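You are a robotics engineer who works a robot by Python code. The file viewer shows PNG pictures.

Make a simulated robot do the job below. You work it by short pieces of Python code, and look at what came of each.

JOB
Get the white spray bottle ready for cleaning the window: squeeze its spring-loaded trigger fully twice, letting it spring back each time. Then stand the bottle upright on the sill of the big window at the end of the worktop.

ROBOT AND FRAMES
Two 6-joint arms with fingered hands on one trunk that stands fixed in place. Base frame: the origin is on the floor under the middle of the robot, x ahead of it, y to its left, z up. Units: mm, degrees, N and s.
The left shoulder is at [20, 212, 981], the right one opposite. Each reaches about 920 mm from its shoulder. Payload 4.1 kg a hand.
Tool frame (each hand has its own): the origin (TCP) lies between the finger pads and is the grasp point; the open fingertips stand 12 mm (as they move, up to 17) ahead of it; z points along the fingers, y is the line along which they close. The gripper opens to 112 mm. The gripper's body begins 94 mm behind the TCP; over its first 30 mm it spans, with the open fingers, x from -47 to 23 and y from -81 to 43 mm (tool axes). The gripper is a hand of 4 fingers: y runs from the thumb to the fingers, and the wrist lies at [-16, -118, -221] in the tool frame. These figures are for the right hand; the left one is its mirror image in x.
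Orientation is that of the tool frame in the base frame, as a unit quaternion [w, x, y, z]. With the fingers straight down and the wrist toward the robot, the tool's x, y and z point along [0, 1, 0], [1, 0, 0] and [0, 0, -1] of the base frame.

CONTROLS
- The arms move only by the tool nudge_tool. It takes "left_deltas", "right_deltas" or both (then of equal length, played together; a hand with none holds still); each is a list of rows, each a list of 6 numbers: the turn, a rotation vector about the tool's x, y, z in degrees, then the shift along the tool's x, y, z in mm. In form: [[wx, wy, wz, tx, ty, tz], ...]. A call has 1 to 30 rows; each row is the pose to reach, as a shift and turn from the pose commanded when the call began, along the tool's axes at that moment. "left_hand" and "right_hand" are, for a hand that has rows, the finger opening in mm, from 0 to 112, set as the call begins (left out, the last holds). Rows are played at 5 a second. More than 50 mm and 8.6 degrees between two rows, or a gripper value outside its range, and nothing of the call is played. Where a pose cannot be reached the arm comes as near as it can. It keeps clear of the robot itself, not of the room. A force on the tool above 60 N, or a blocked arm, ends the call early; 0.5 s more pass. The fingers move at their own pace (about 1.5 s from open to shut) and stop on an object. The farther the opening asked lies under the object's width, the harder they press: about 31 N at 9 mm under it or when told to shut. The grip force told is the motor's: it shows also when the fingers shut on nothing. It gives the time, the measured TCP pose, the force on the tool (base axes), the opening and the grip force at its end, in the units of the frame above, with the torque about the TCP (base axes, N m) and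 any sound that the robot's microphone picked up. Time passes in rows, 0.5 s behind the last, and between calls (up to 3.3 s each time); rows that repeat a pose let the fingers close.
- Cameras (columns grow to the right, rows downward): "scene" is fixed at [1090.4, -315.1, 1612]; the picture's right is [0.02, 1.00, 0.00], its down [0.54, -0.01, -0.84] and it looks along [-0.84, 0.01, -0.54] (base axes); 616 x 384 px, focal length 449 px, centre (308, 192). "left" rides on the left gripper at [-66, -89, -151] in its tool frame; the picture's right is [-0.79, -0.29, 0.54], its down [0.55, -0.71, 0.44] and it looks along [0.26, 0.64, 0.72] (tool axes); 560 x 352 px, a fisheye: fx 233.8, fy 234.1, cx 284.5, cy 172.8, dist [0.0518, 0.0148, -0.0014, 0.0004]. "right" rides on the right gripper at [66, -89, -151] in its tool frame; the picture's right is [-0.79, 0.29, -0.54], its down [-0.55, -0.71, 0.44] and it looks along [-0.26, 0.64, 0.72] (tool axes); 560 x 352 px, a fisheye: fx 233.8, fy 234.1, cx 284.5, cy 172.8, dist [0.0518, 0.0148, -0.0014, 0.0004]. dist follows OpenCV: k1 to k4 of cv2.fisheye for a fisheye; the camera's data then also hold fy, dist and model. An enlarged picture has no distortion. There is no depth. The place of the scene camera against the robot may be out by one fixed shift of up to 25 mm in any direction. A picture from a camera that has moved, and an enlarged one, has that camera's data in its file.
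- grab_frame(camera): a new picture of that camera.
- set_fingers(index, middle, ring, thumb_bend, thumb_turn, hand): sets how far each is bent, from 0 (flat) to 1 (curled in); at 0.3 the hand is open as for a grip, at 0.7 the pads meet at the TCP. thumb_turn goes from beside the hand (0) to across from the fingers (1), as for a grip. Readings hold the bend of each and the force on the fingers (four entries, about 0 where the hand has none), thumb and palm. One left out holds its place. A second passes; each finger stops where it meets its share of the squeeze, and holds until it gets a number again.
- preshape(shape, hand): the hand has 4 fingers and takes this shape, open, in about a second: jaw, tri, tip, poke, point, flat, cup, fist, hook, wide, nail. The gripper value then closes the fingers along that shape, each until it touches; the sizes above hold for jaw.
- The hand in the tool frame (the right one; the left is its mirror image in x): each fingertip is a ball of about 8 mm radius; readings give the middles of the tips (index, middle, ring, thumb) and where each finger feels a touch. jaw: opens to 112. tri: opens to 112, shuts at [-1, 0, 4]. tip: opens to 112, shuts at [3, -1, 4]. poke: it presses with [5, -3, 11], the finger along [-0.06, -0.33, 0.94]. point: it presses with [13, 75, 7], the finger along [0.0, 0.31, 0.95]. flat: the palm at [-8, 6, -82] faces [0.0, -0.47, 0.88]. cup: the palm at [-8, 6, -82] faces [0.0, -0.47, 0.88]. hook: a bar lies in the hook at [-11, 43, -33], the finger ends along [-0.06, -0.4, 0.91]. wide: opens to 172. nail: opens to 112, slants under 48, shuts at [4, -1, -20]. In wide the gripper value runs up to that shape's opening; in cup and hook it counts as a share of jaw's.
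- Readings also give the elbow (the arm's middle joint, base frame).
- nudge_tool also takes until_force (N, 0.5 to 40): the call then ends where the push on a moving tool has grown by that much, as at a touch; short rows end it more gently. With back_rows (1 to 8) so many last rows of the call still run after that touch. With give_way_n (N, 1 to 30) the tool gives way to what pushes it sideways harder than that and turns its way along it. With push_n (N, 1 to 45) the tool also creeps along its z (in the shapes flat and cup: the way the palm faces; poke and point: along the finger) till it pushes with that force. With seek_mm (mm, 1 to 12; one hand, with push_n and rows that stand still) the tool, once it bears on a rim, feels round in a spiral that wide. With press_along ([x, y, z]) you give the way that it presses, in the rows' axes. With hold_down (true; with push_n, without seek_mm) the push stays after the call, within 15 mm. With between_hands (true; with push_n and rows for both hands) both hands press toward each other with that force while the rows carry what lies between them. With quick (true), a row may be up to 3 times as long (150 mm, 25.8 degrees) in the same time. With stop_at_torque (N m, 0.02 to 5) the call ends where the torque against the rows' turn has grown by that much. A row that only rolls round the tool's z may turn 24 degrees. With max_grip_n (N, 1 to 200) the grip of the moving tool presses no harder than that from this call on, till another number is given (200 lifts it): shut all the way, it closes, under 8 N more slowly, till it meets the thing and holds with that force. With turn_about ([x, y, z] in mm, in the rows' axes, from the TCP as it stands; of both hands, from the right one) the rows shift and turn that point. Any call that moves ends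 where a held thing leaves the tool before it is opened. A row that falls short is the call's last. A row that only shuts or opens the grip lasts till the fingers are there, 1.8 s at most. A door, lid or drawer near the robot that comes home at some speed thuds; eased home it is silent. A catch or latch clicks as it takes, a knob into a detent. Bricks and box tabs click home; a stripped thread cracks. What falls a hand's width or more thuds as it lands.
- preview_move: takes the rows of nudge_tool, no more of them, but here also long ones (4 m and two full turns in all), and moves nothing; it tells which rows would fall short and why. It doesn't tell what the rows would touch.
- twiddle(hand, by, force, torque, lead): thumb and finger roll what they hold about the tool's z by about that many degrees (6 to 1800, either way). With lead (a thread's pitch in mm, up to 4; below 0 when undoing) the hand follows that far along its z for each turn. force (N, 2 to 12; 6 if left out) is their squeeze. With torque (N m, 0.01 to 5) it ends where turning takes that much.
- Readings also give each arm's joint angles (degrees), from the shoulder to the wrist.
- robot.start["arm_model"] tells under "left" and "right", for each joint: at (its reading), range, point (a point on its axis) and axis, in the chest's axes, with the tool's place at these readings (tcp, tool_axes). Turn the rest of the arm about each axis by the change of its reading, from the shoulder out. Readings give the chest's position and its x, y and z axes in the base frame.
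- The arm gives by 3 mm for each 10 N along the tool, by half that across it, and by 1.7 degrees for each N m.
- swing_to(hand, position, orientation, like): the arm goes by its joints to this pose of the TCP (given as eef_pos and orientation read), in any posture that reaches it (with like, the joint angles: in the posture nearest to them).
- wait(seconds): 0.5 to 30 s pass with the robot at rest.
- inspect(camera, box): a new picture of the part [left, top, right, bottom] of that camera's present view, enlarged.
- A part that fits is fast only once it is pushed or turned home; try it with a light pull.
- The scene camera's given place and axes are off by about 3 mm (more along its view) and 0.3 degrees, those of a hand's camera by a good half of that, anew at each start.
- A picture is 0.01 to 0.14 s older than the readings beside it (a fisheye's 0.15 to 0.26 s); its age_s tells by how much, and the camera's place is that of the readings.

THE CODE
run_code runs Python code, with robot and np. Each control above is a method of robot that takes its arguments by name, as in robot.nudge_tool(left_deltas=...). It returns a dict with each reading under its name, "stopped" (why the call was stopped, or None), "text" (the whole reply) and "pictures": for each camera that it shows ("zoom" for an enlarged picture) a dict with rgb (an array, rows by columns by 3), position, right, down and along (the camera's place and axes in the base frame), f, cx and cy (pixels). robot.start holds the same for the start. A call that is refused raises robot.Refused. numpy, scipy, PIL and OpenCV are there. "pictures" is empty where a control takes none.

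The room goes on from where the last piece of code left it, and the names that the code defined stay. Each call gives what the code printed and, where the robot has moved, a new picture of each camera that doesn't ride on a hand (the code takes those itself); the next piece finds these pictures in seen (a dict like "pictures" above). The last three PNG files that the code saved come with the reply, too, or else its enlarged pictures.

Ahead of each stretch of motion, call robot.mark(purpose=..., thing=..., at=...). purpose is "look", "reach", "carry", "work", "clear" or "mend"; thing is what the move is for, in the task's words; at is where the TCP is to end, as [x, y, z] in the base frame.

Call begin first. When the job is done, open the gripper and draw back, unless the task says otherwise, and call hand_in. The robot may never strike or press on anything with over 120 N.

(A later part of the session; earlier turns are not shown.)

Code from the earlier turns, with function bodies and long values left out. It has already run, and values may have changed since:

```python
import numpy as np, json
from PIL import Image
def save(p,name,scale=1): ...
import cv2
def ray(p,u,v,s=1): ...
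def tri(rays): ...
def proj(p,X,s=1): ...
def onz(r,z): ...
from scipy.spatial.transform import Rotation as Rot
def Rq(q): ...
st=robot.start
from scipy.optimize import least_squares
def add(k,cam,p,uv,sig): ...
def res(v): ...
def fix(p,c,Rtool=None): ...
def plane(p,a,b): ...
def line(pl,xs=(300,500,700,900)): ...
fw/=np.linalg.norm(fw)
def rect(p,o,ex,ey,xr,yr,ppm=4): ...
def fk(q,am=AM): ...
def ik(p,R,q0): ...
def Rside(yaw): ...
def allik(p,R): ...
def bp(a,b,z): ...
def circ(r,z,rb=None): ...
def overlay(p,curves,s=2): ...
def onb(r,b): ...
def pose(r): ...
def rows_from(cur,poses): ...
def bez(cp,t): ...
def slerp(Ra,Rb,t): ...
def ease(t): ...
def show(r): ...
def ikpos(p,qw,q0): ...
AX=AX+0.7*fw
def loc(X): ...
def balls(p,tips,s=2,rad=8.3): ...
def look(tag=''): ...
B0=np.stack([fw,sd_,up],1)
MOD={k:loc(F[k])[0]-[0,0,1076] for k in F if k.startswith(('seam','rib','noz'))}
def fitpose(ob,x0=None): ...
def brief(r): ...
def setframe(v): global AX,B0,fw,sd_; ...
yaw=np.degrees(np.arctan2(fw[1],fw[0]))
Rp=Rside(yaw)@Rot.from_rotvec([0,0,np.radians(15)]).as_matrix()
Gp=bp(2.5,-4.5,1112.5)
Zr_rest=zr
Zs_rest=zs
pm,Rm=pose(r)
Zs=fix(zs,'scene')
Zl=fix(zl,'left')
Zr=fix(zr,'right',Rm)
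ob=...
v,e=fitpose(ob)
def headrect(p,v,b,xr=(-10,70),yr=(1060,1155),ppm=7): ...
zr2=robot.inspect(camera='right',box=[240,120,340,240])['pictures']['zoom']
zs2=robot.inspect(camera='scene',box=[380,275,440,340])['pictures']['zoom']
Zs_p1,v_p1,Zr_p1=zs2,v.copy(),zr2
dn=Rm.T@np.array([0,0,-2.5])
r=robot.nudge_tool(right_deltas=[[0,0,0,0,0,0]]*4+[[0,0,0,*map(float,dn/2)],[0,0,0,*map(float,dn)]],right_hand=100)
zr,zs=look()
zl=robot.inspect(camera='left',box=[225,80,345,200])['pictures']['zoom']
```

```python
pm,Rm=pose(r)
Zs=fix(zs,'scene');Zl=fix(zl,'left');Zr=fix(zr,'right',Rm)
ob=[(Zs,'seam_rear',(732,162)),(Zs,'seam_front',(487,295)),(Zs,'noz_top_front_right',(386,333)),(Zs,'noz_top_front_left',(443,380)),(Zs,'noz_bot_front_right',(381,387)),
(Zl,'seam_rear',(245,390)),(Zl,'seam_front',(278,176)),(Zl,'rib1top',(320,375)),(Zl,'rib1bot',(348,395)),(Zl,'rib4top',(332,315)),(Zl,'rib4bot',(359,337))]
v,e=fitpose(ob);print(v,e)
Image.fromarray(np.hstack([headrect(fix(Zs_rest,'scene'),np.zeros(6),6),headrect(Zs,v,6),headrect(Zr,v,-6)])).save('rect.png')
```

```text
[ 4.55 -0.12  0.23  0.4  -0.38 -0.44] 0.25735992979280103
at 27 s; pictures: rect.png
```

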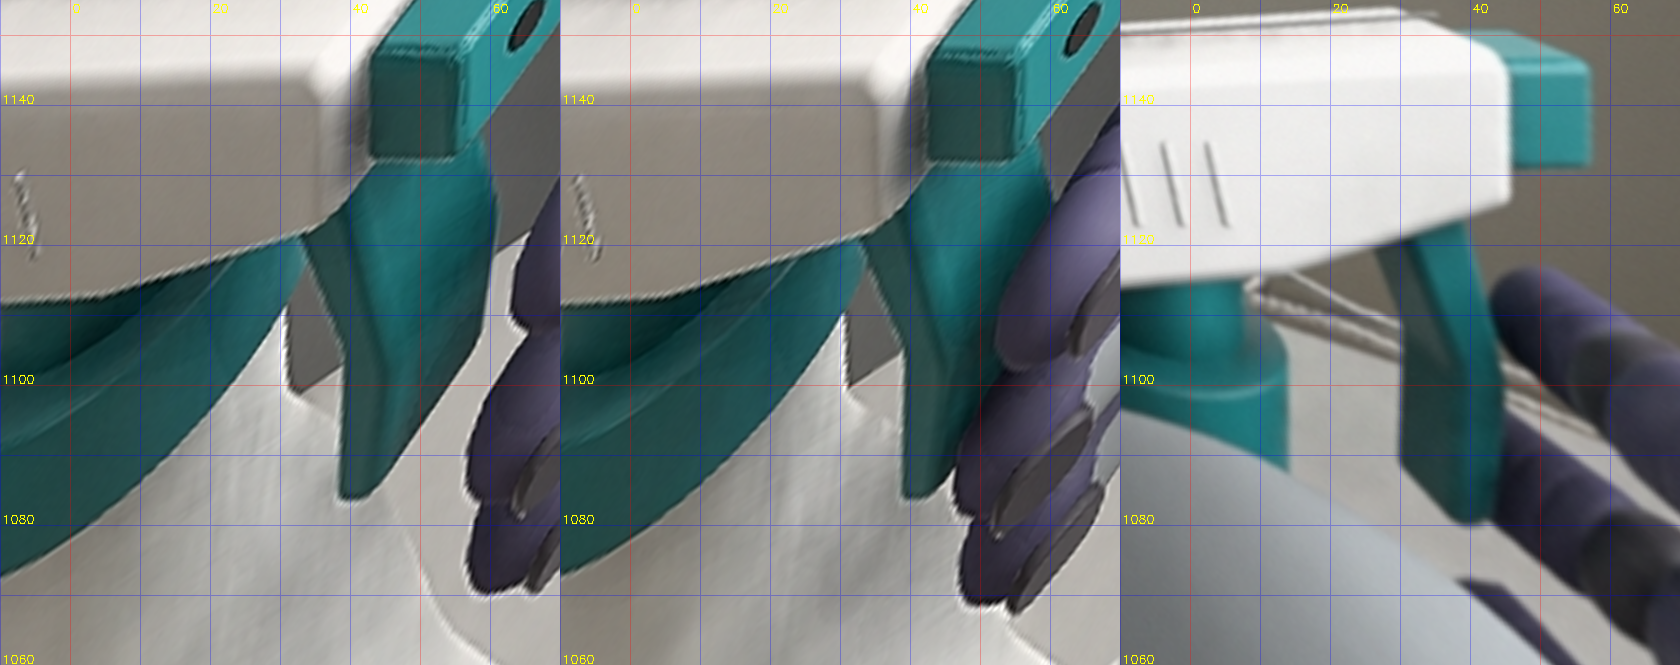

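```python
sh=Rm.T@(4.5*fw+[0,0,0.5])
robot.mark(purpose="work",thing="spring-loaded trigger of the white spray bottle",at=[float(x) for x in (pm+Rm@sh).round(1)])
r=robot.nudge_tool(right_deltas=[[0,0,0,*map(float,sh)]]*7,right_hand=46);brief(r)
zr,zs=look()
zl=robot.inspect(camera='left',box=[225,80,345,200])['pictures']['zoom'];save(zl,'z_left.png',2)
```

```text
stopped None t 28.2
right_eef_pos: [635.5, -151.1, 1110.0]
right_orientation: [-0.307, 0.697, 0.122, 0.637]
right_ft_force: [-1.3, 1.5, 0.6]
right_mean force: [-1.05, 1.3, 0.58]
right_ft_torque: [0.27, 0.21, 0.03]
right_gripper_width: 64.2
right_grasp_force: 30.7
right_shape: jaw
right_bend: [0.42, 0.42, 0.46, 0.53, 0.98]
right_finger forces: [21.2, 5.0, 0.0, 0.0, 29.5, 0.0]
right_fingertips: [[10.0, 45.7, 3.9], [-10.9, 46.7, 5.6], [-32.2, 40.9, 0.4], [2.9, -39.5, 4.2]]
right_touch: [[10.3, 41.9, 4.7], [-9.6, 40.7, 4.9], -, [3.3, -34.4, 4.2]]
right_joint angles: [-19.7, 22.7, 0.0, 113.6, 35.2, -42.5, 58.6]
right_elbow: [187.6, -268.6, 1309.6]
right joints allow a turn about the tool's z of: [20.0, -290.0]
['heard: click']
at 28 s; pictures: scene, z_right.png, z_scene.png, z_left.png
```

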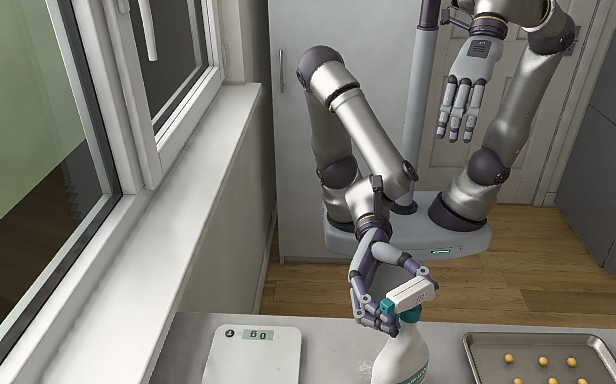

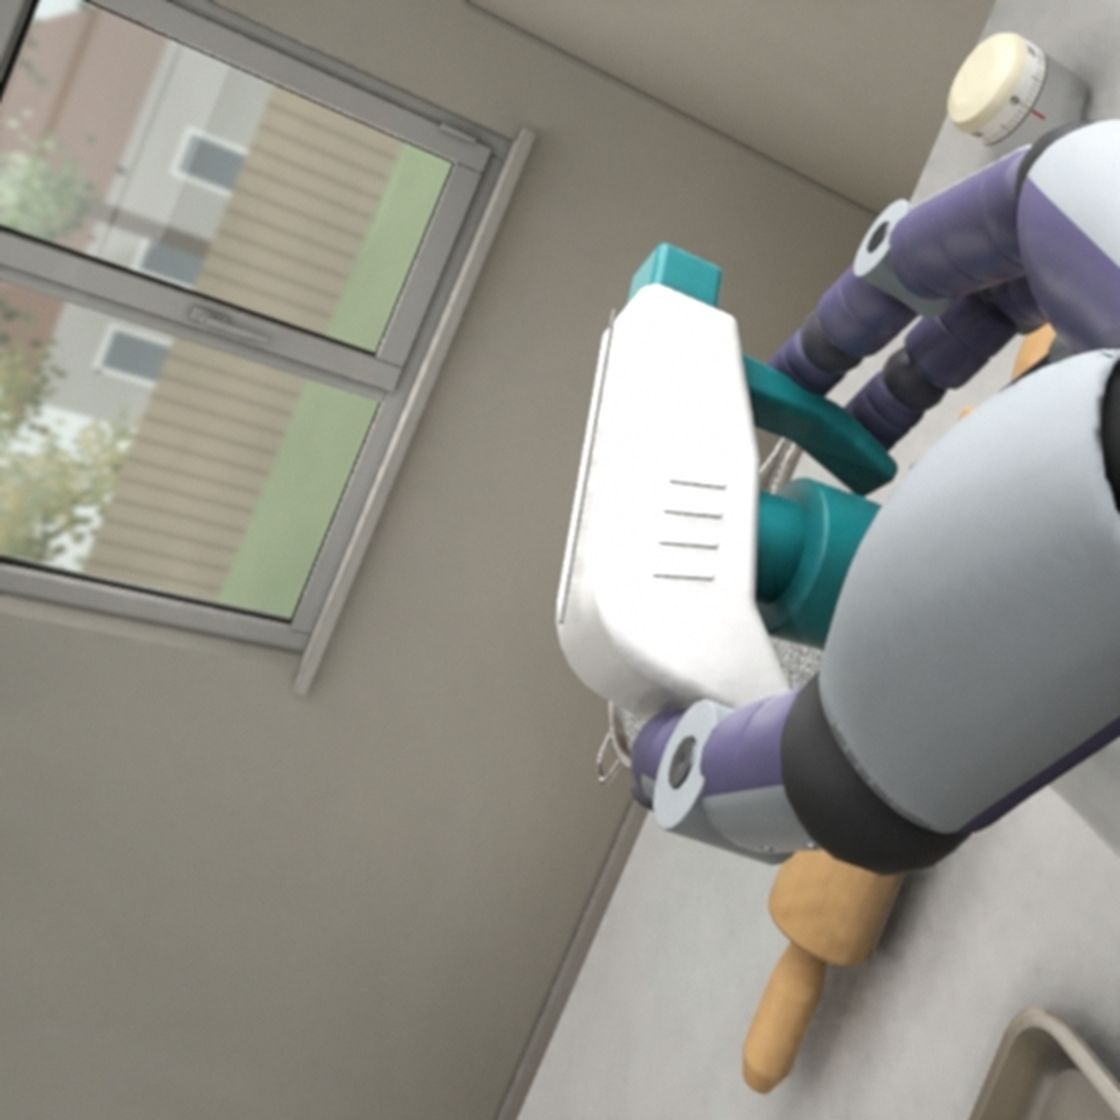

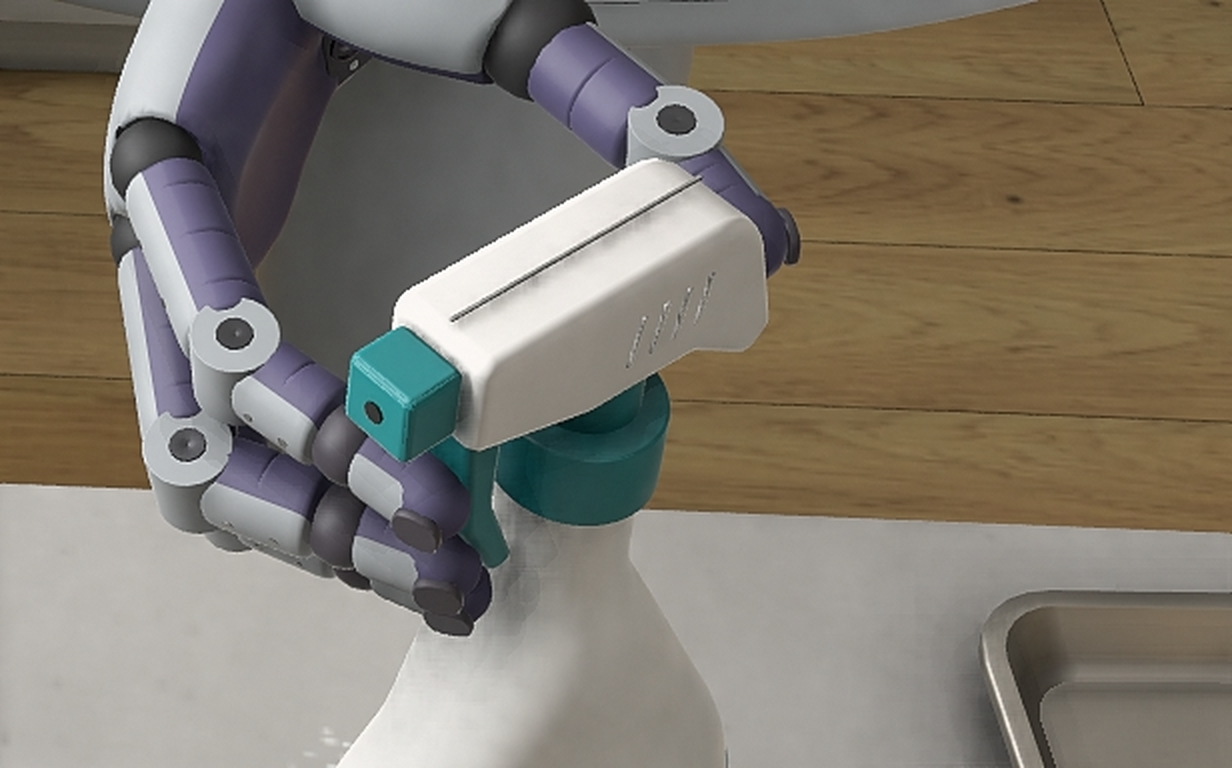

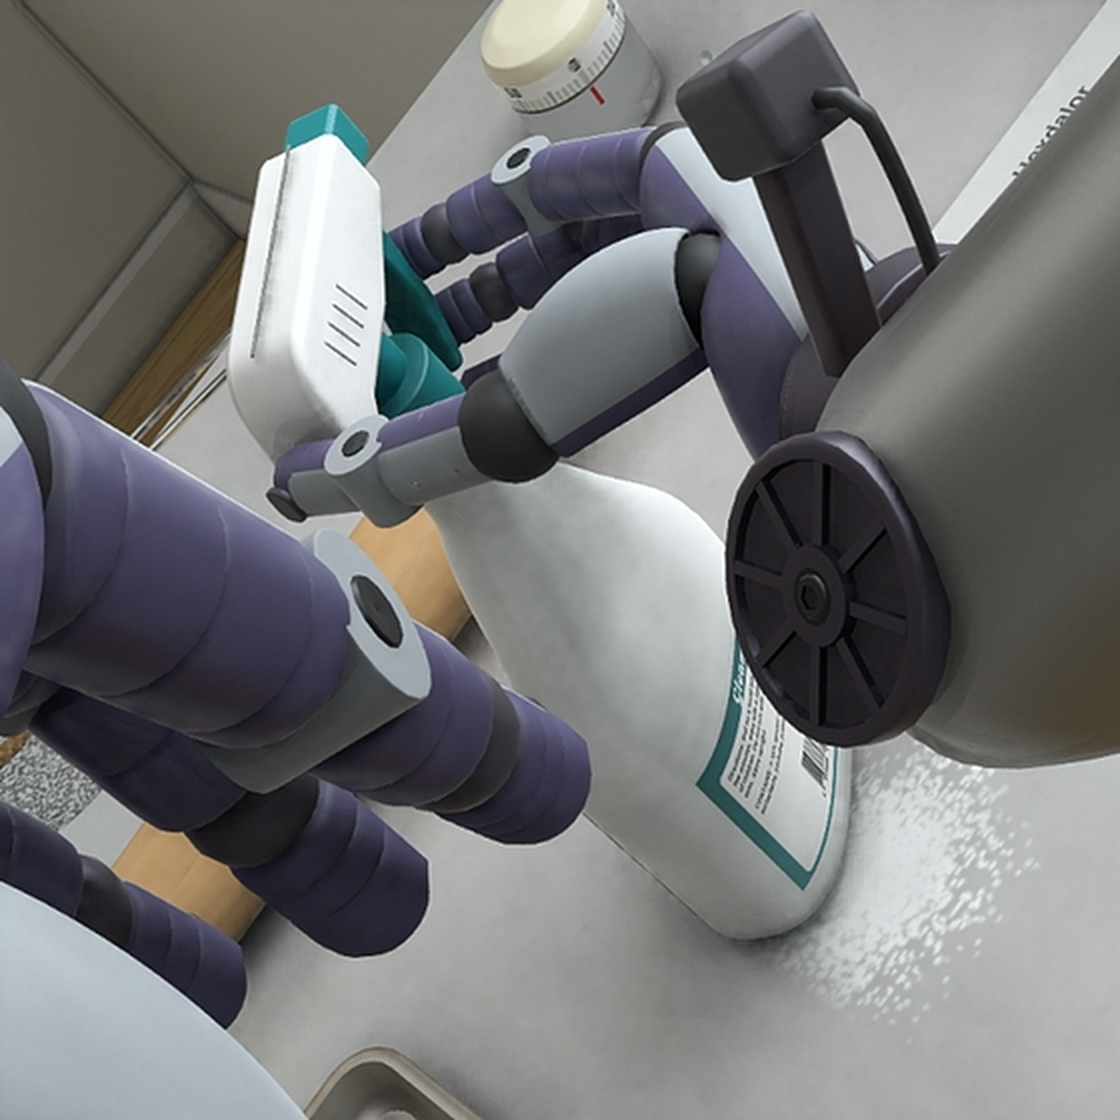

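```python
pm,Rm=pose(r)
Zs=fix(zs,'scene');Zl=fix(zl,'left');Zr=fix(zr,'right',Rm)
ob=[(Zs,'seam_rear',(701,179)),(Zs,'seam_front',(452,319)),(Zs,'noz_top_front_right',(351,358)),(Zs,'noz_top_front_left',(409,406)),(Zs,'noz_bot_front_right',(346,412)),
(Zl,'seam_rear',(252,357)),(Zl,'seam_front',(289,147)),(Zl,'rib1top',(327,345)),(Zl,'rib1bot',(356,365)),(Zl,'rib4top',(339,286)),(Zl,'rib4bot',(366,307))]
v,e=fitpose(ob);print(v,e)
zs2=robot.inspect(camera='scene',box=[375,275,435,340])['pictures']['zoom']
A=[headrect(fix(Zs_rest,'scene'),np.zeros(6),6,(10,60),(1075,1130),10),headrect(fix(Zs_p1,'scene'),v_p1,6,(10,60),(1075,1130),10),headrect(fix(zs2,'scene'),v,6,(10,60),(1075,1130),10)]
Image.fromarray(np.clip((np.hstack(A)/255.)**0.7*255,0,255).astype(np.uint8)).save('rect.png')
```

```text
[12.47 -1.    0.3   0.04  0.37  0.02] 0.19833334498969166
at 28 s; pictures: rect.png
```

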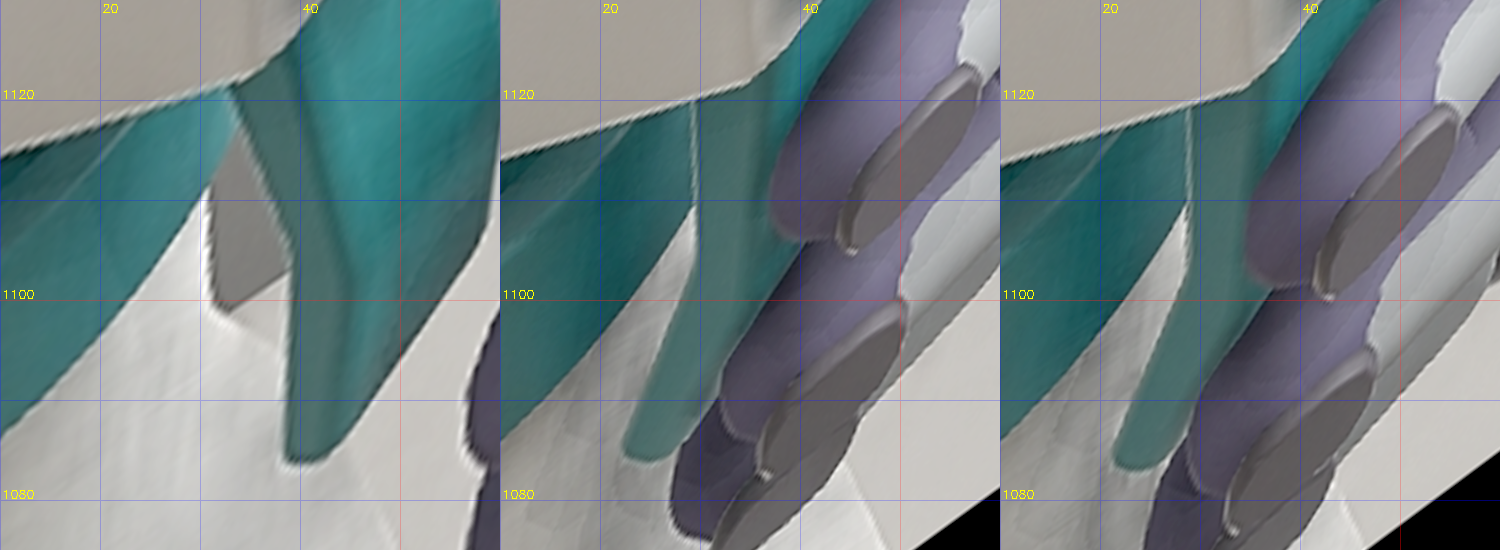

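```python
zr_a,zs_a=zr,zs
r=robot.wait(seconds=1.0);brief(r)
zr,zs=look()
def flow(a,b,box):
    A=cv2.cvtColor(a['rgb'].astype(np.uint8),cv2.COLOR_RGB2GRAY).astype(np.float32);B=cv2.cvtColor(b['rgb'].astype(np.uint8),cv2.COLOR_RGB2GRAY).astype(np.float32)
    x0,y0,x1,y1=[c//2 for c in box];m=12
    res=cv2.matchTemplate(cv2.resize(B[y0-m:y1+m,x0-m:x1+m],None,fx=4,fy=4,interpolation=cv2.INTER_CUBIC),cv2.resize(A[y0:y1,x0:x1],None,fx=4,fy=4,interpolation=cv2.INTER_CUBIC),cv2.TM_CCOEFF_NORMED)
    _,mx,_,l=cv2.minMaxLoc(res);return (l[0]/4-m)*2,(l[1]/4-m)*2,round(mx,3)
for nm,box in {'nozzle':(350,330,460,430),'ribs':(620,260,730,370),'thumbnail':(770,200,810,270),'indexnail':(390,500,450,560),'midnail':(410,575,470,620)}.items(): print(nm,flow(zs_a,zs,box))
```

```text
stopped None t 29.2
right_eef_pos: [636.0, -151.1, 1110.3]
right_orientation: [-0.306, 0.696, 0.121, 0.638]
right_ft_force: [-0.1, 1.5, 0.3]
right_mean force: [-0.86, 1.65, -0.04]
right_ft_torque: [0.38, 0.25, -0.02]
right_gripper_width: 64.1
right_grasp_force: 30.7
right_shape: jaw
right_bend: [0.42, 0.42, 0.47, 0.53, 0.99]
right_finger forces: [21.6, 6.1, 0.0, 0.1, 29.1, 0.0]
right_fingertips: [[10.0, 45.7, 3.9], [-10.9, 46.7, 5.6], [-32.2, 40.9, 0.4], [0.9, -38.9, 3.2]]
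right_touch: [[10.1, 42.1, 5.2], [-10.2, 40.6, 4.4], -, [1.6, -33.6, 3.1]]
right_joint angles: [-19.6, 22.7, 0.0, 113.5, 35.3, -42.5, 58.6]
right_elbow: [187.6, -268.6, 1309.6]
nozzle (-4.0, 0.0, 0.992)
ribs (-4.0, 2.5, 0.925)
thumbnail (-4.5, 5.5, 0.962)
indexnail (-6.0, 1.5, 0.986)
midnail (-4.0, -1.5, 0.867)
at 29 s; pictures: scene, z_right.png, z_scene.png
```

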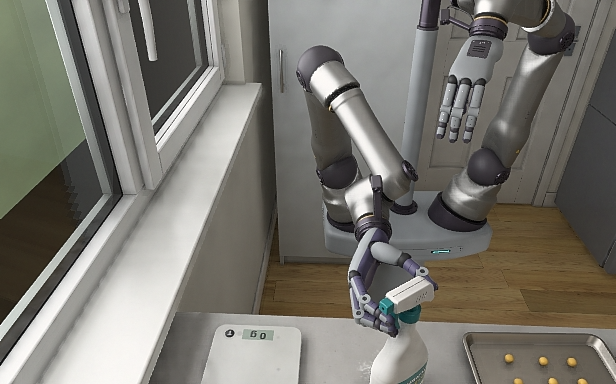

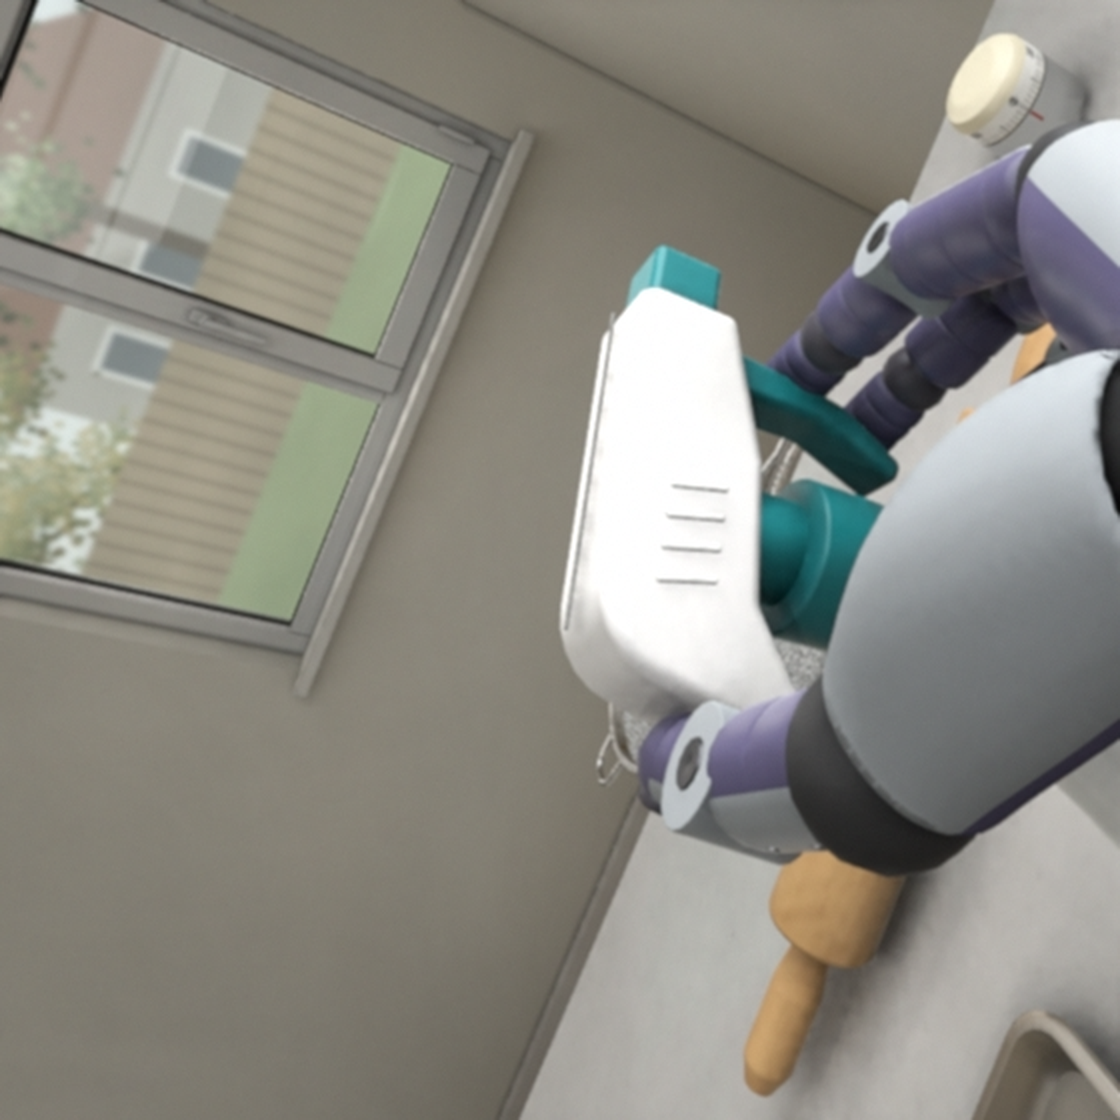

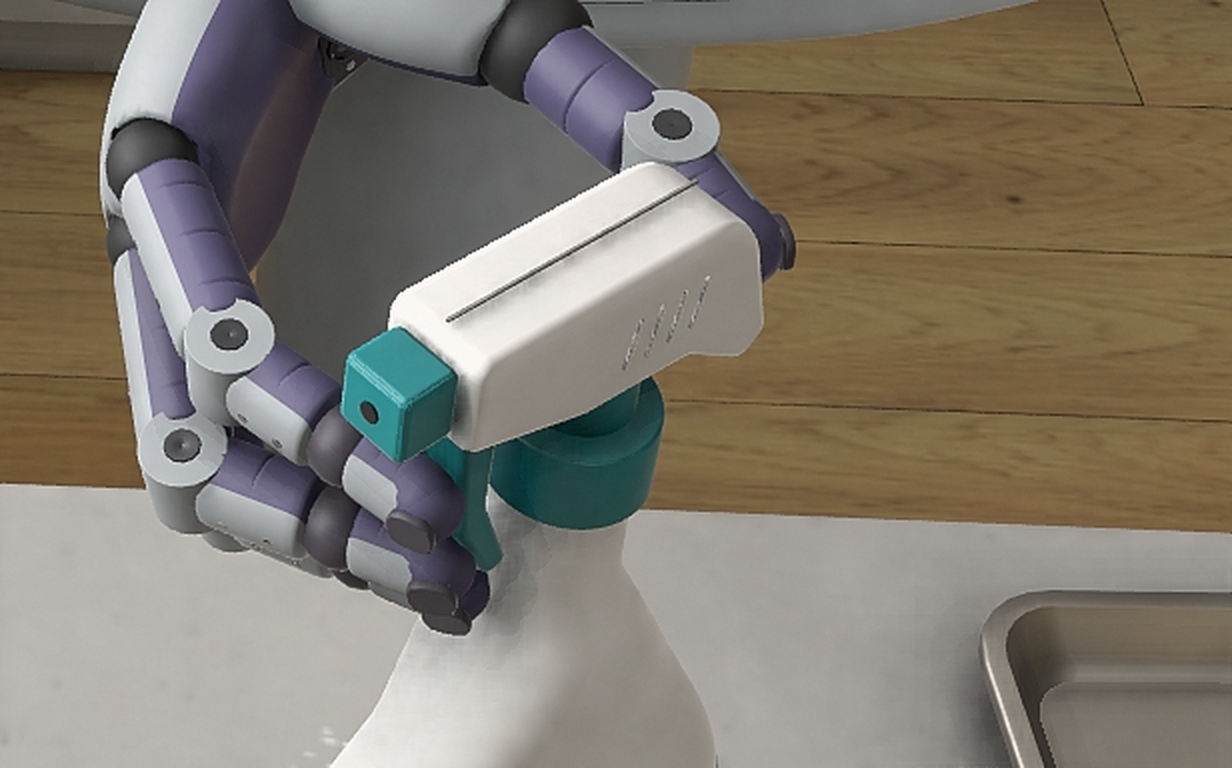

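```python
q_now=np.array(r['right_joint angles'])
AXn=AX+B0@[13,-1,0]
Lp=np.array(st['left_eef_pos']);LR=Rq(st['left_orientation'])
Lpts=np.array([[-12,63,4],[11,64,4],[34,64,0],[0,-64,2],[-12,60,-38],[11,70,-38],[-14,35,-78],[0,-55,-24],[0,-42,-58],[-66,-89,-151],[10,-20,-120]])@LR.T+Lp
def segd(a,b,X):
    t=np.clip((X-a)@(b-a)/((b-a)@(b-a)),0,1);return np.linalg.norm(a+np.outer(t,b-a)-X,axis=1)
for th in (0,25,33,38):
  for roll in (-3,-10):
    R=Rside(yaw-th)@Rot.from_rotvec([0,0,np.radians(roll)]).as_matrix();p=np.array([AXn[0],AXn[1],1087])-2.5*R[:,2]
    q,e=ik(p,R,q_now);pts=fk(q)[2]
    d=segd(pts[4],pts[5],Lpts)
    print(th,roll,q.round(),round(e,1),'el',pts[3].round(),'p4',pts[4].round(),'wr',pts[5].round(),'min',d.min().round(),d.argmin(),'elbow',np.linalg.norm(Lpts-pts[3],axis=1).min().round())
```

```text
0 -3 [-17.  30.   0. 120.  20. -63.  58.] 0.0 el [ 227. -257. 1289.] p4 [ 300. -216. 1241.] wr [ 392. -188. 1064.] min 165.0 0 elbow 244.0
0 -10 [-16.  31.   0. 121.  16. -70.  54.] 0.0 el [ 237. -256. 1282.] p4 [ 307. -216. 1230.] wr [ 394. -191. 1050.] min 167.0 0 elbow 238.0
25 -3 [-27.  38.   0. 107.  52. -79.  42.] 0.0 el [ 250. -193. 1275.] p4 [ 322. -140. 1239.] wr [ 401.  -79. 1064.] min 88.0 0 elbow 180.0
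25 -10 [-27.  39.   0. 108.  48. -83.  39.] 0.0 el [ 257. -190. 1269.] p4 [ 327. -137. 1228.] wr [ 402.  -82. 1050.] min 90.0 0 elbow 174.0
33 -3 [-29.  42.   0. 100.  60. -84.  38.] 0.0 el [ 260. -173. 1265.] p4 [ 333. -117. 1234.] wr [ 414.  -46. 1064.] min 67.0 0 elbow 159.0
33 -10 [-29.  43.   0. 102.  56. -88.  35.] 0.0 el [ 266. -170. 1260.] p4 [ 337. -115. 1224.] wr [ 414.  -49. 1050.] min 69.0 0 elbow 152.0
38 -3 [-30.  44.   0.  96.  64. -87.  35.] 0.0 el [ 266. -160. 1257.] p4 [ 341. -104. 1230.] wr [ 424.  -26. 1064.] min 56.0 0 elbow 145.0
38 -10 [-30.  45.   0.  97.  60. -91.  32.] 0.0 el [ 272. -158. 1252.] p4 [ 344. -102. 1220.] wr [ 424.  -30. 1050.] min 58.0 0 elbow 139.0
at 29 s; pictures: none, as the robot has not moved
```

```python
def bottle_pts():
    out=[]
    prof=np.array([(-38.5,1113),(-31,1142),(-24,1148),(44,1152),(46,1149),(46,1130),(15,1119),(-12,1117.5),(-31,1106),(-36,1108),(-38.5,1113)])
    def poly(pr,bs):
        for a,b in zip(pr[:-1],pr[1:]):
            for t in np.linspace(0,1,10):
                x=a+(b-a)*t
                for bb in bs: out.append((x[0],bb,x[1]))
    poly(prof,(-13,-6,0,6,13))
    poly(np.array([(46,1133),(57,1133),(57,1148),(46,1148)]),(-7.5,0,7.5))
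    poly(np.array([(39.5,1127),(46,1101),(43.3,1082),(38.5,1082),(39,1104),(32,1124)]),(-6,0,6))
    for z,ra,rb in [(1106,16.3,16.3),(1098,16.3,16.3),(1090,16.3,16.3),(1082,13.7,13.7),(1072,13.7,13.7),(1062,14.3,14),(1055,17,15),(1050,20,16),(1040,25,18.5),(1030,31,21),(1020,37,24),(1005,46,28),(985,53,32),(950,54,32),(890,54,32)]:
        for u in np.linspace(0,2*np.pi,36): out.append((ra*np.cos(u),rb*np.sin(u),z))
    return np.array(out)
BP=bottle_pts()
OPEN={'index':[((12,63,4),8),((13,60,-13),8),((14,55,-37),10.5),((14,33,-78),10)],
'middle':[((-11,64,4),8),((-11,66,-14),8),((-11,70,-39),10.5),((-11,40,-80),10)],
'ring':[((-34,64,0),8),((-34,66,-17),8),((-35,68,-42),10.5),((-36,38,-82),10)],
'thumb':[((0,-65,2),9),((1,-55,-24),11.5),((3,-42,-56),13),((8,-25,-105),18)]}
def clearance(p,R,W,hand=OPEN):
    X=(W-p)@R;res={}
    for k,ch in hand.items():
        res[k]=round(float(min((segd(np.array(a,float),np.array(b,float),X).min()-max(ra,rb)) for (a,ra),(b,rb) in zip(ch[:-1],ch[1:]))),1)
    return res
W=AXn+BP@B0.T
pm,Rm=pose(r)
pc=np.array([635.2,-151.4,1109.3]); Rc=Rp.copy()   # commanded pose, unloaded
TH=37
RF=Rside(yaw-TH)@Rot.from_rotvec([0,0,np.radians(-5.5)]).as_matrix()
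GF=np.array([AXn[0],AXn[1],1084.])-2.5*RF[:,2]-0.5*RF[:,1]
p1=pc+7*fw
path=[(pc+7*fw*ease(t),Rc) for t in (0,0.25,0.5,0.75,1.0)]
N=9
for i in range(1,N+1):
    t=i/N;tl=ease(min(1,t*1.45));ty=ease(t)
    R=Rside(yaw-TH*ty)@Rot.from_rotvec([0,0,np.radians(15-20.5*tl)]).as_matrix()
    p=p1+(GF-p1)*ty;p[2]=p1[2]+(GF[2]-p1[2])*tl
    path.append((p,R))
for p,R in path: print(p.round(1),clearance(p,R,W))
rows=rows_from((pc,Rc),path)
print(np.max([(np.degrees(Rot.from_matrix(a[1].T@b[1]).magnitude()),np.linalg.norm(a[0]-b[0])) for a,b in zip(path[:-1],path[1:])],0))
dl=LR.T@np.array([-10,85,0.])
lrows=[[0,0,0,*map(float,dl*ease(min(1,(i+1)/8)))] for i in range(len(rows))]
print(robot.preview_move(right_deltas=rows,left_deltas=lrows)['text'])
```

```text
[ 635.2 -151.4 1109.3] {'index': 3.8, 'middle': 1.6, 'ring': 14.5, 'thumb': 14.2}
[ 635.8 -152.3 1109.3] {'index': 4.8, 'middle': 2.7, 'ring': 14.7, 'thumb': 13.3}
[ 637.2 -154.3 1109.3] {'index': 7.1, 'middle': 5.1, 'ring': 15.3, 'thumb': 11.4}
[ 638.6 -156.2 1109.3] {'index': 9.2, 'middle': 7.5, 'ring': 16.2, 'thumb': 9.7}
[ 639.2 -157.1 1109.3] {'index': 10.0, 'middle': 8.5, 'ring': 16.7, 'thumb': 8.7}
[ 639.3 -157.  1107.5] {'index': 10.4, 'middle': 9.3, 'ring': 17.5, 'thumb': 8.2}
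[ 639.3 -156.6 1103.1] {'index': 10.5, 'middle': 10.6, 'ring': 19.6, 'thumb': 6.6}
[ 639.3 -156.1 1097.3] {'index': 10.5, 'middle': 12.0, 'ring': 22.6, 'thumb': 9.0}
[ 639.4 -155.5 1091.3] {'index': 10.7, 'middle': 13.9, 'ring': 26.0, 'thumb': 14.7}
[ 639.4 -154.9 1086.5] {'index': 12.3, 'middle': 16.4, 'ring': 29.4, 'thumb': 20.7}
[ 639.5 -154.3 1084. ] {'index': 15.1, 'middle': 19.2, 'ring': 32.3, 'thumb': 24.5}
[ 639.5 -153.8 1084. ] {'index': 18.4, 'middle': 21.9, 'ring': 34.6, 'thumb': 24.2}
[ 639.6 -153.4 1084. ] {'index': 20.9, 'middle': 24.0, 'ring': 36.3, 'thumb': 24.3}
[ 639.6 -153.3 1084. ] {'index': 21.8, 'middle': 24.8, 'ring': 37.0, 'thumb': 24.2}
[7.57 6.  ]
every row is in reach
left fingertips at the last pose, as now bent (base frame): [[360.0, 25.0, 1250.0], [372.0, 45.0, 1250.0], [383.0, 65.0, 1254.0], [254.0, 96.0, 1252.0]]
right fingertips at the last pose, as now bent (base frame): [[643.0, -198.0, 1099.0], [644.0, -201.0, 1078.0], [639.0, -197.0, 1057.0], [645.0, -115.0, 1082.0]]
at 29 s; pictures: scene
```

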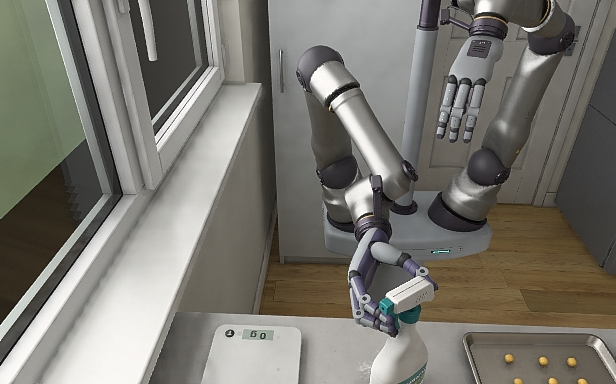

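```python
robot.mark(purpose="reach",thing="white spray bottle",at=[float(x) for x in GF.round(1)])
r=robot.nudge_tool(right_deltas=rows,left_deltas=lrows,right_hand=112);brief(r)
pm,Rm=pose(r);print(pm-GF,np.degrees(Rot.from_matrix(RF.T@Rm).as_rotvec()))
LRm=Rq(r['left_orientation'])
zr,zs=look()
lf=robot.grab_frame(camera='left')['pictures']['left'];save(lf,'left.png',2)
```

```text
stopped None t 32.2
right_eef_pos: [641.6, -153.6, 1083.5]
right_orientation: [0.043, 0.709, 0.023, 0.703]
right_ft_force: [0.0, -0.4, -0.7]
right_ft_torque: [0.0, 0.03, 0.02]
right_gripper_width: 106.3
right_grasp_force: 0.0
right_shape: jaw
right_bend: [0.3, 0.3, 0.3, 0.34, 0.97]
right_finger forces: [0.0, 0.0, 0.0, 0.1, 0.0, 0.0]
right_fingertips: [[12.5, 64.0, 4.0], [-10.7, 63.9, 4.2], [-33.2, 64.5, 0.2], [-0.6, -63.5, 2.3]]
right_joint angles: [-29.9, 44.3, 0.0, 97.0, 61.7, -87.5, 34.4]
right_elbow: [268.3, -161.6, 1255.4]
left joints allow a turn about the tool's z of: [90.0, -70.0]
right joints allow a turn about the tool's z of: [120.0, -210.0]
[ 2.03 -0.33 -0.45] [ 0.09 -0.4   0.14]
at 32 s; pictures: scene, z_right.png, z_scene.png, left.png
```

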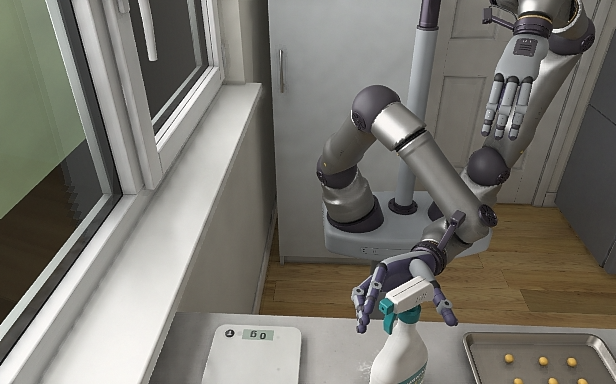

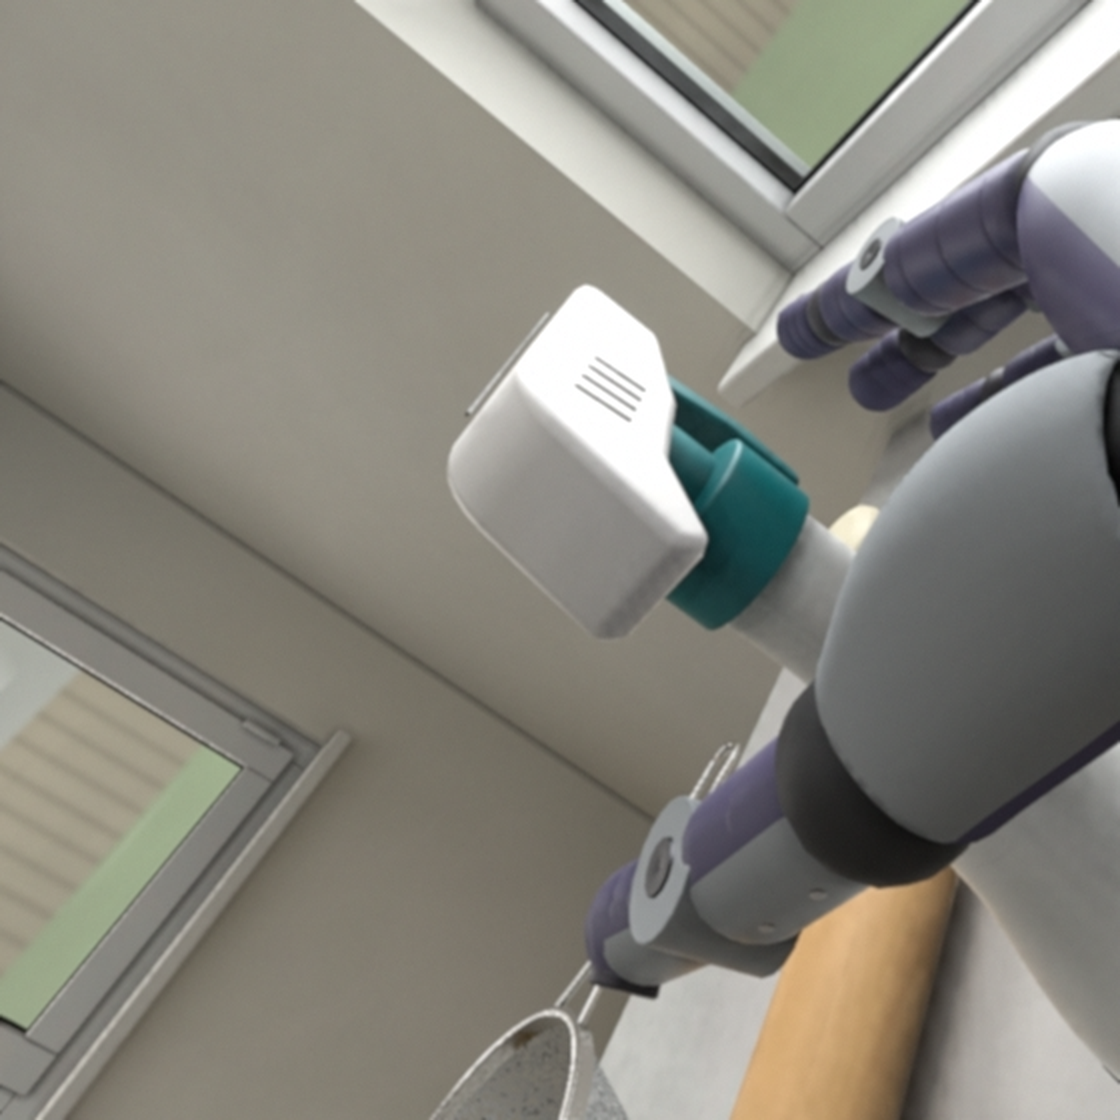

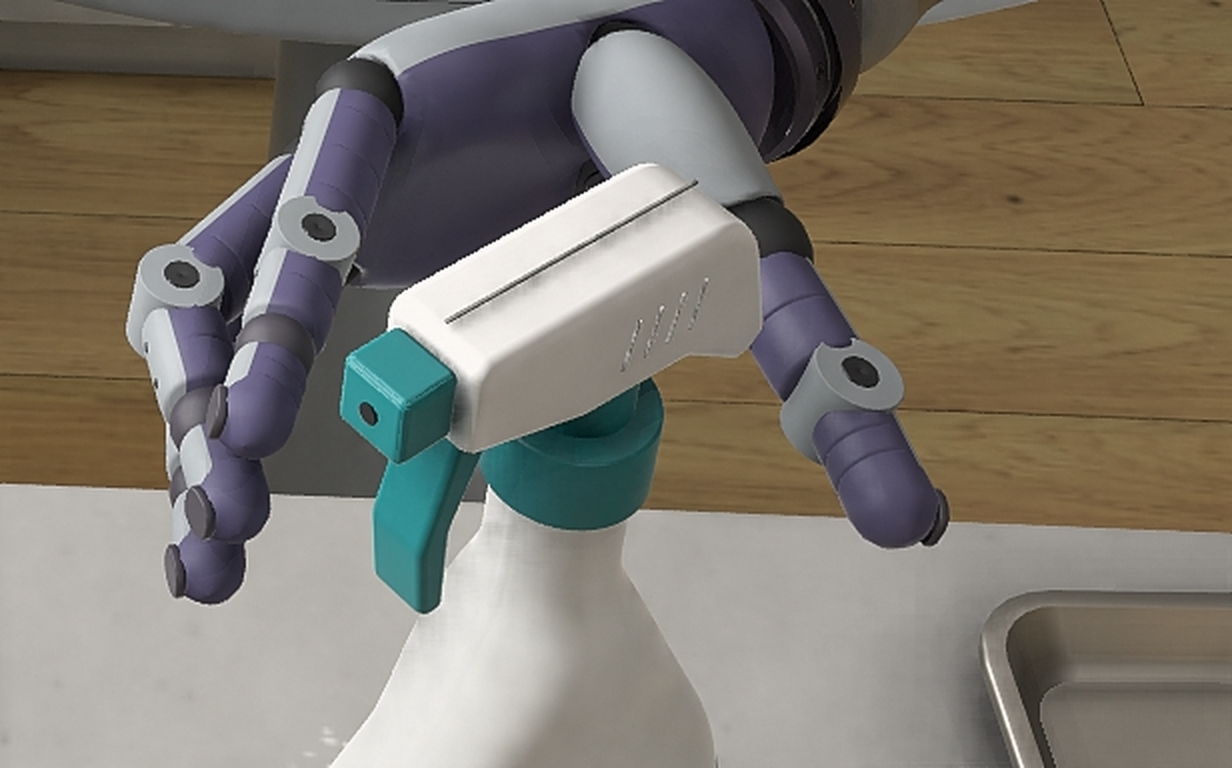

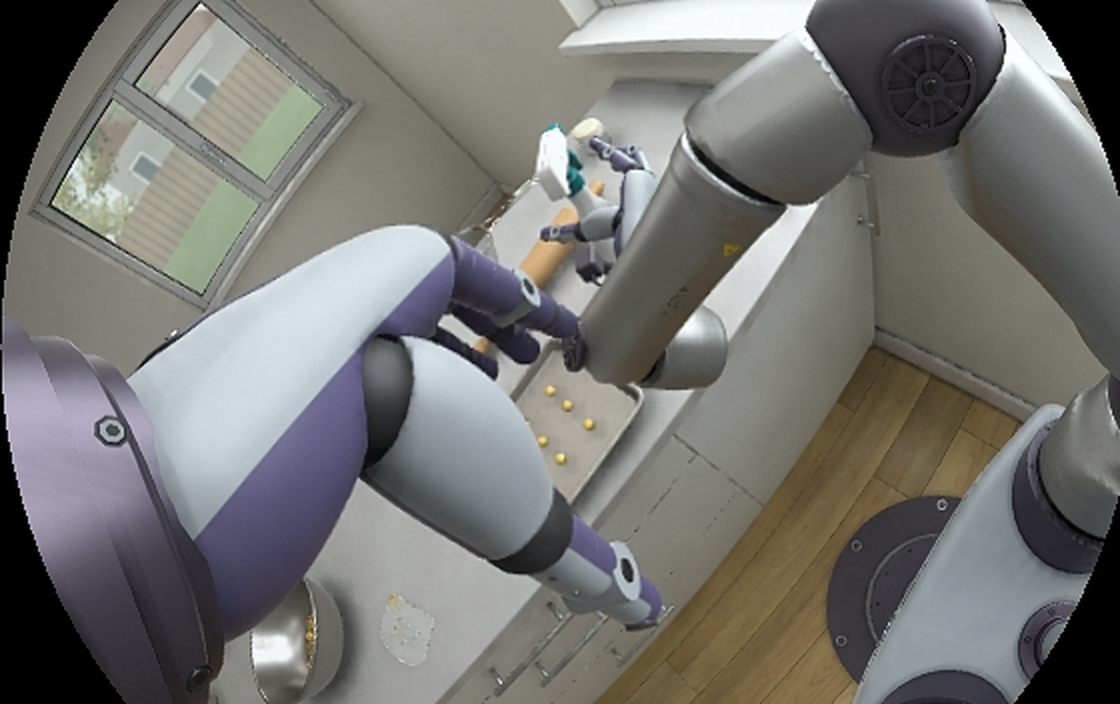

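```python
Zs=fix(zs,'scene');Zr=fix(zr,'right',Rm)
def fitup(ob):
    def f(w):
        R=Rot.from_rotvec([0,0,np.radians(w[2])]).as_matrix();out=[]
        for p,k,uv in ob:
            X=AX+B0@(R@MOD[k]+[w[0],w[1],1076]);o,d=ray(p,*uv,2);out+=list((np.eye(3)-np.outer(d,d))@(X-o))
        return np.array(out)
    s=least_squares(f,np.zeros(3));return np.array([s.x[0],s.x[1],0,0,0,s.x[2]]),np.sqrt(np.mean(s.fun**2))
ob=[(Zs,'seam_rear',(696,182)),(Zs,'seam_front',(447,321)),(Zs,'noz_top_front_right',(346,360)),(Zs,'noz_top_front_left',(403,408)),(Zs,'noz_bot_front_right',(341,414))]
v,e=fitup(ob);print(v,e)
setframe(v);yaw=np.degrees(np.arctan2(fw[1],fw[0]));print(AX,yaw)
print('neck in tool (reading)',Rm.T@(np.array([AX[0],AX[1],1084])-pm),'fk',Rm.T@(np.array([AX[0],AX[1],1084])-fk(r['right_joint angles'])[0]))
tips=np.array(r['right_fingertips'])@Rm.T+pm
print(proj(Zs,tips,2))
for k,uv in {'rib1top':(577,386),'rib1bot':(630,420),'rib4top':(597,359),'rib4bot':(644,391),'seam_rear':(468,414),'seam_front':(548,315)}.items():
    X=AX+B0@(MOD[k]+[0,0,1076]);o,d=ray(Zr,*uv,2);off=(np.eye(3)-np.outer(d,d))@(X-o);print(k,Rm.T@off)
Image.fromarray(balls(Zs,tips)).save('o_scene.png')
Image.fromarray(np.hstack([headrect(Zs,np.zeros(6),6,(10,60),(1075,1130),10)])).save('rect.png')
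zl=robot.inspect(camera='left',box=[255,50,335,135])['pictures']['zoom'];save(zl,'z_left.png',2)
```

```text
[13.92 -1.07  0.    0.    0.   -0.1 ] 0.21180159628498624
[ 642.53 -154.63    0.  ] -54.7934190969044
neck in tool (reading) [0.41 1.05 0.95] fk [0.08 2.68 1.83]
[[245.24 432.43]
 [226.15 516.01]
 [202.9  576.64]
 [887.67 519.97]]
rib1top [ 0.41 -0.3   0.23]
rib1bot [ 0.03 -0.79  0.53]
rib4top [ 1.04 -0.13  0.18]
rib4bot [ 0.28 -0.77  0.6 ]
seam_rear [ 0.48 -0.21  0.11]
seam_front [ 0.73 -1.12  0.83]
at 32 s; pictures: o_scene.png, rect.png, z_left.png
```

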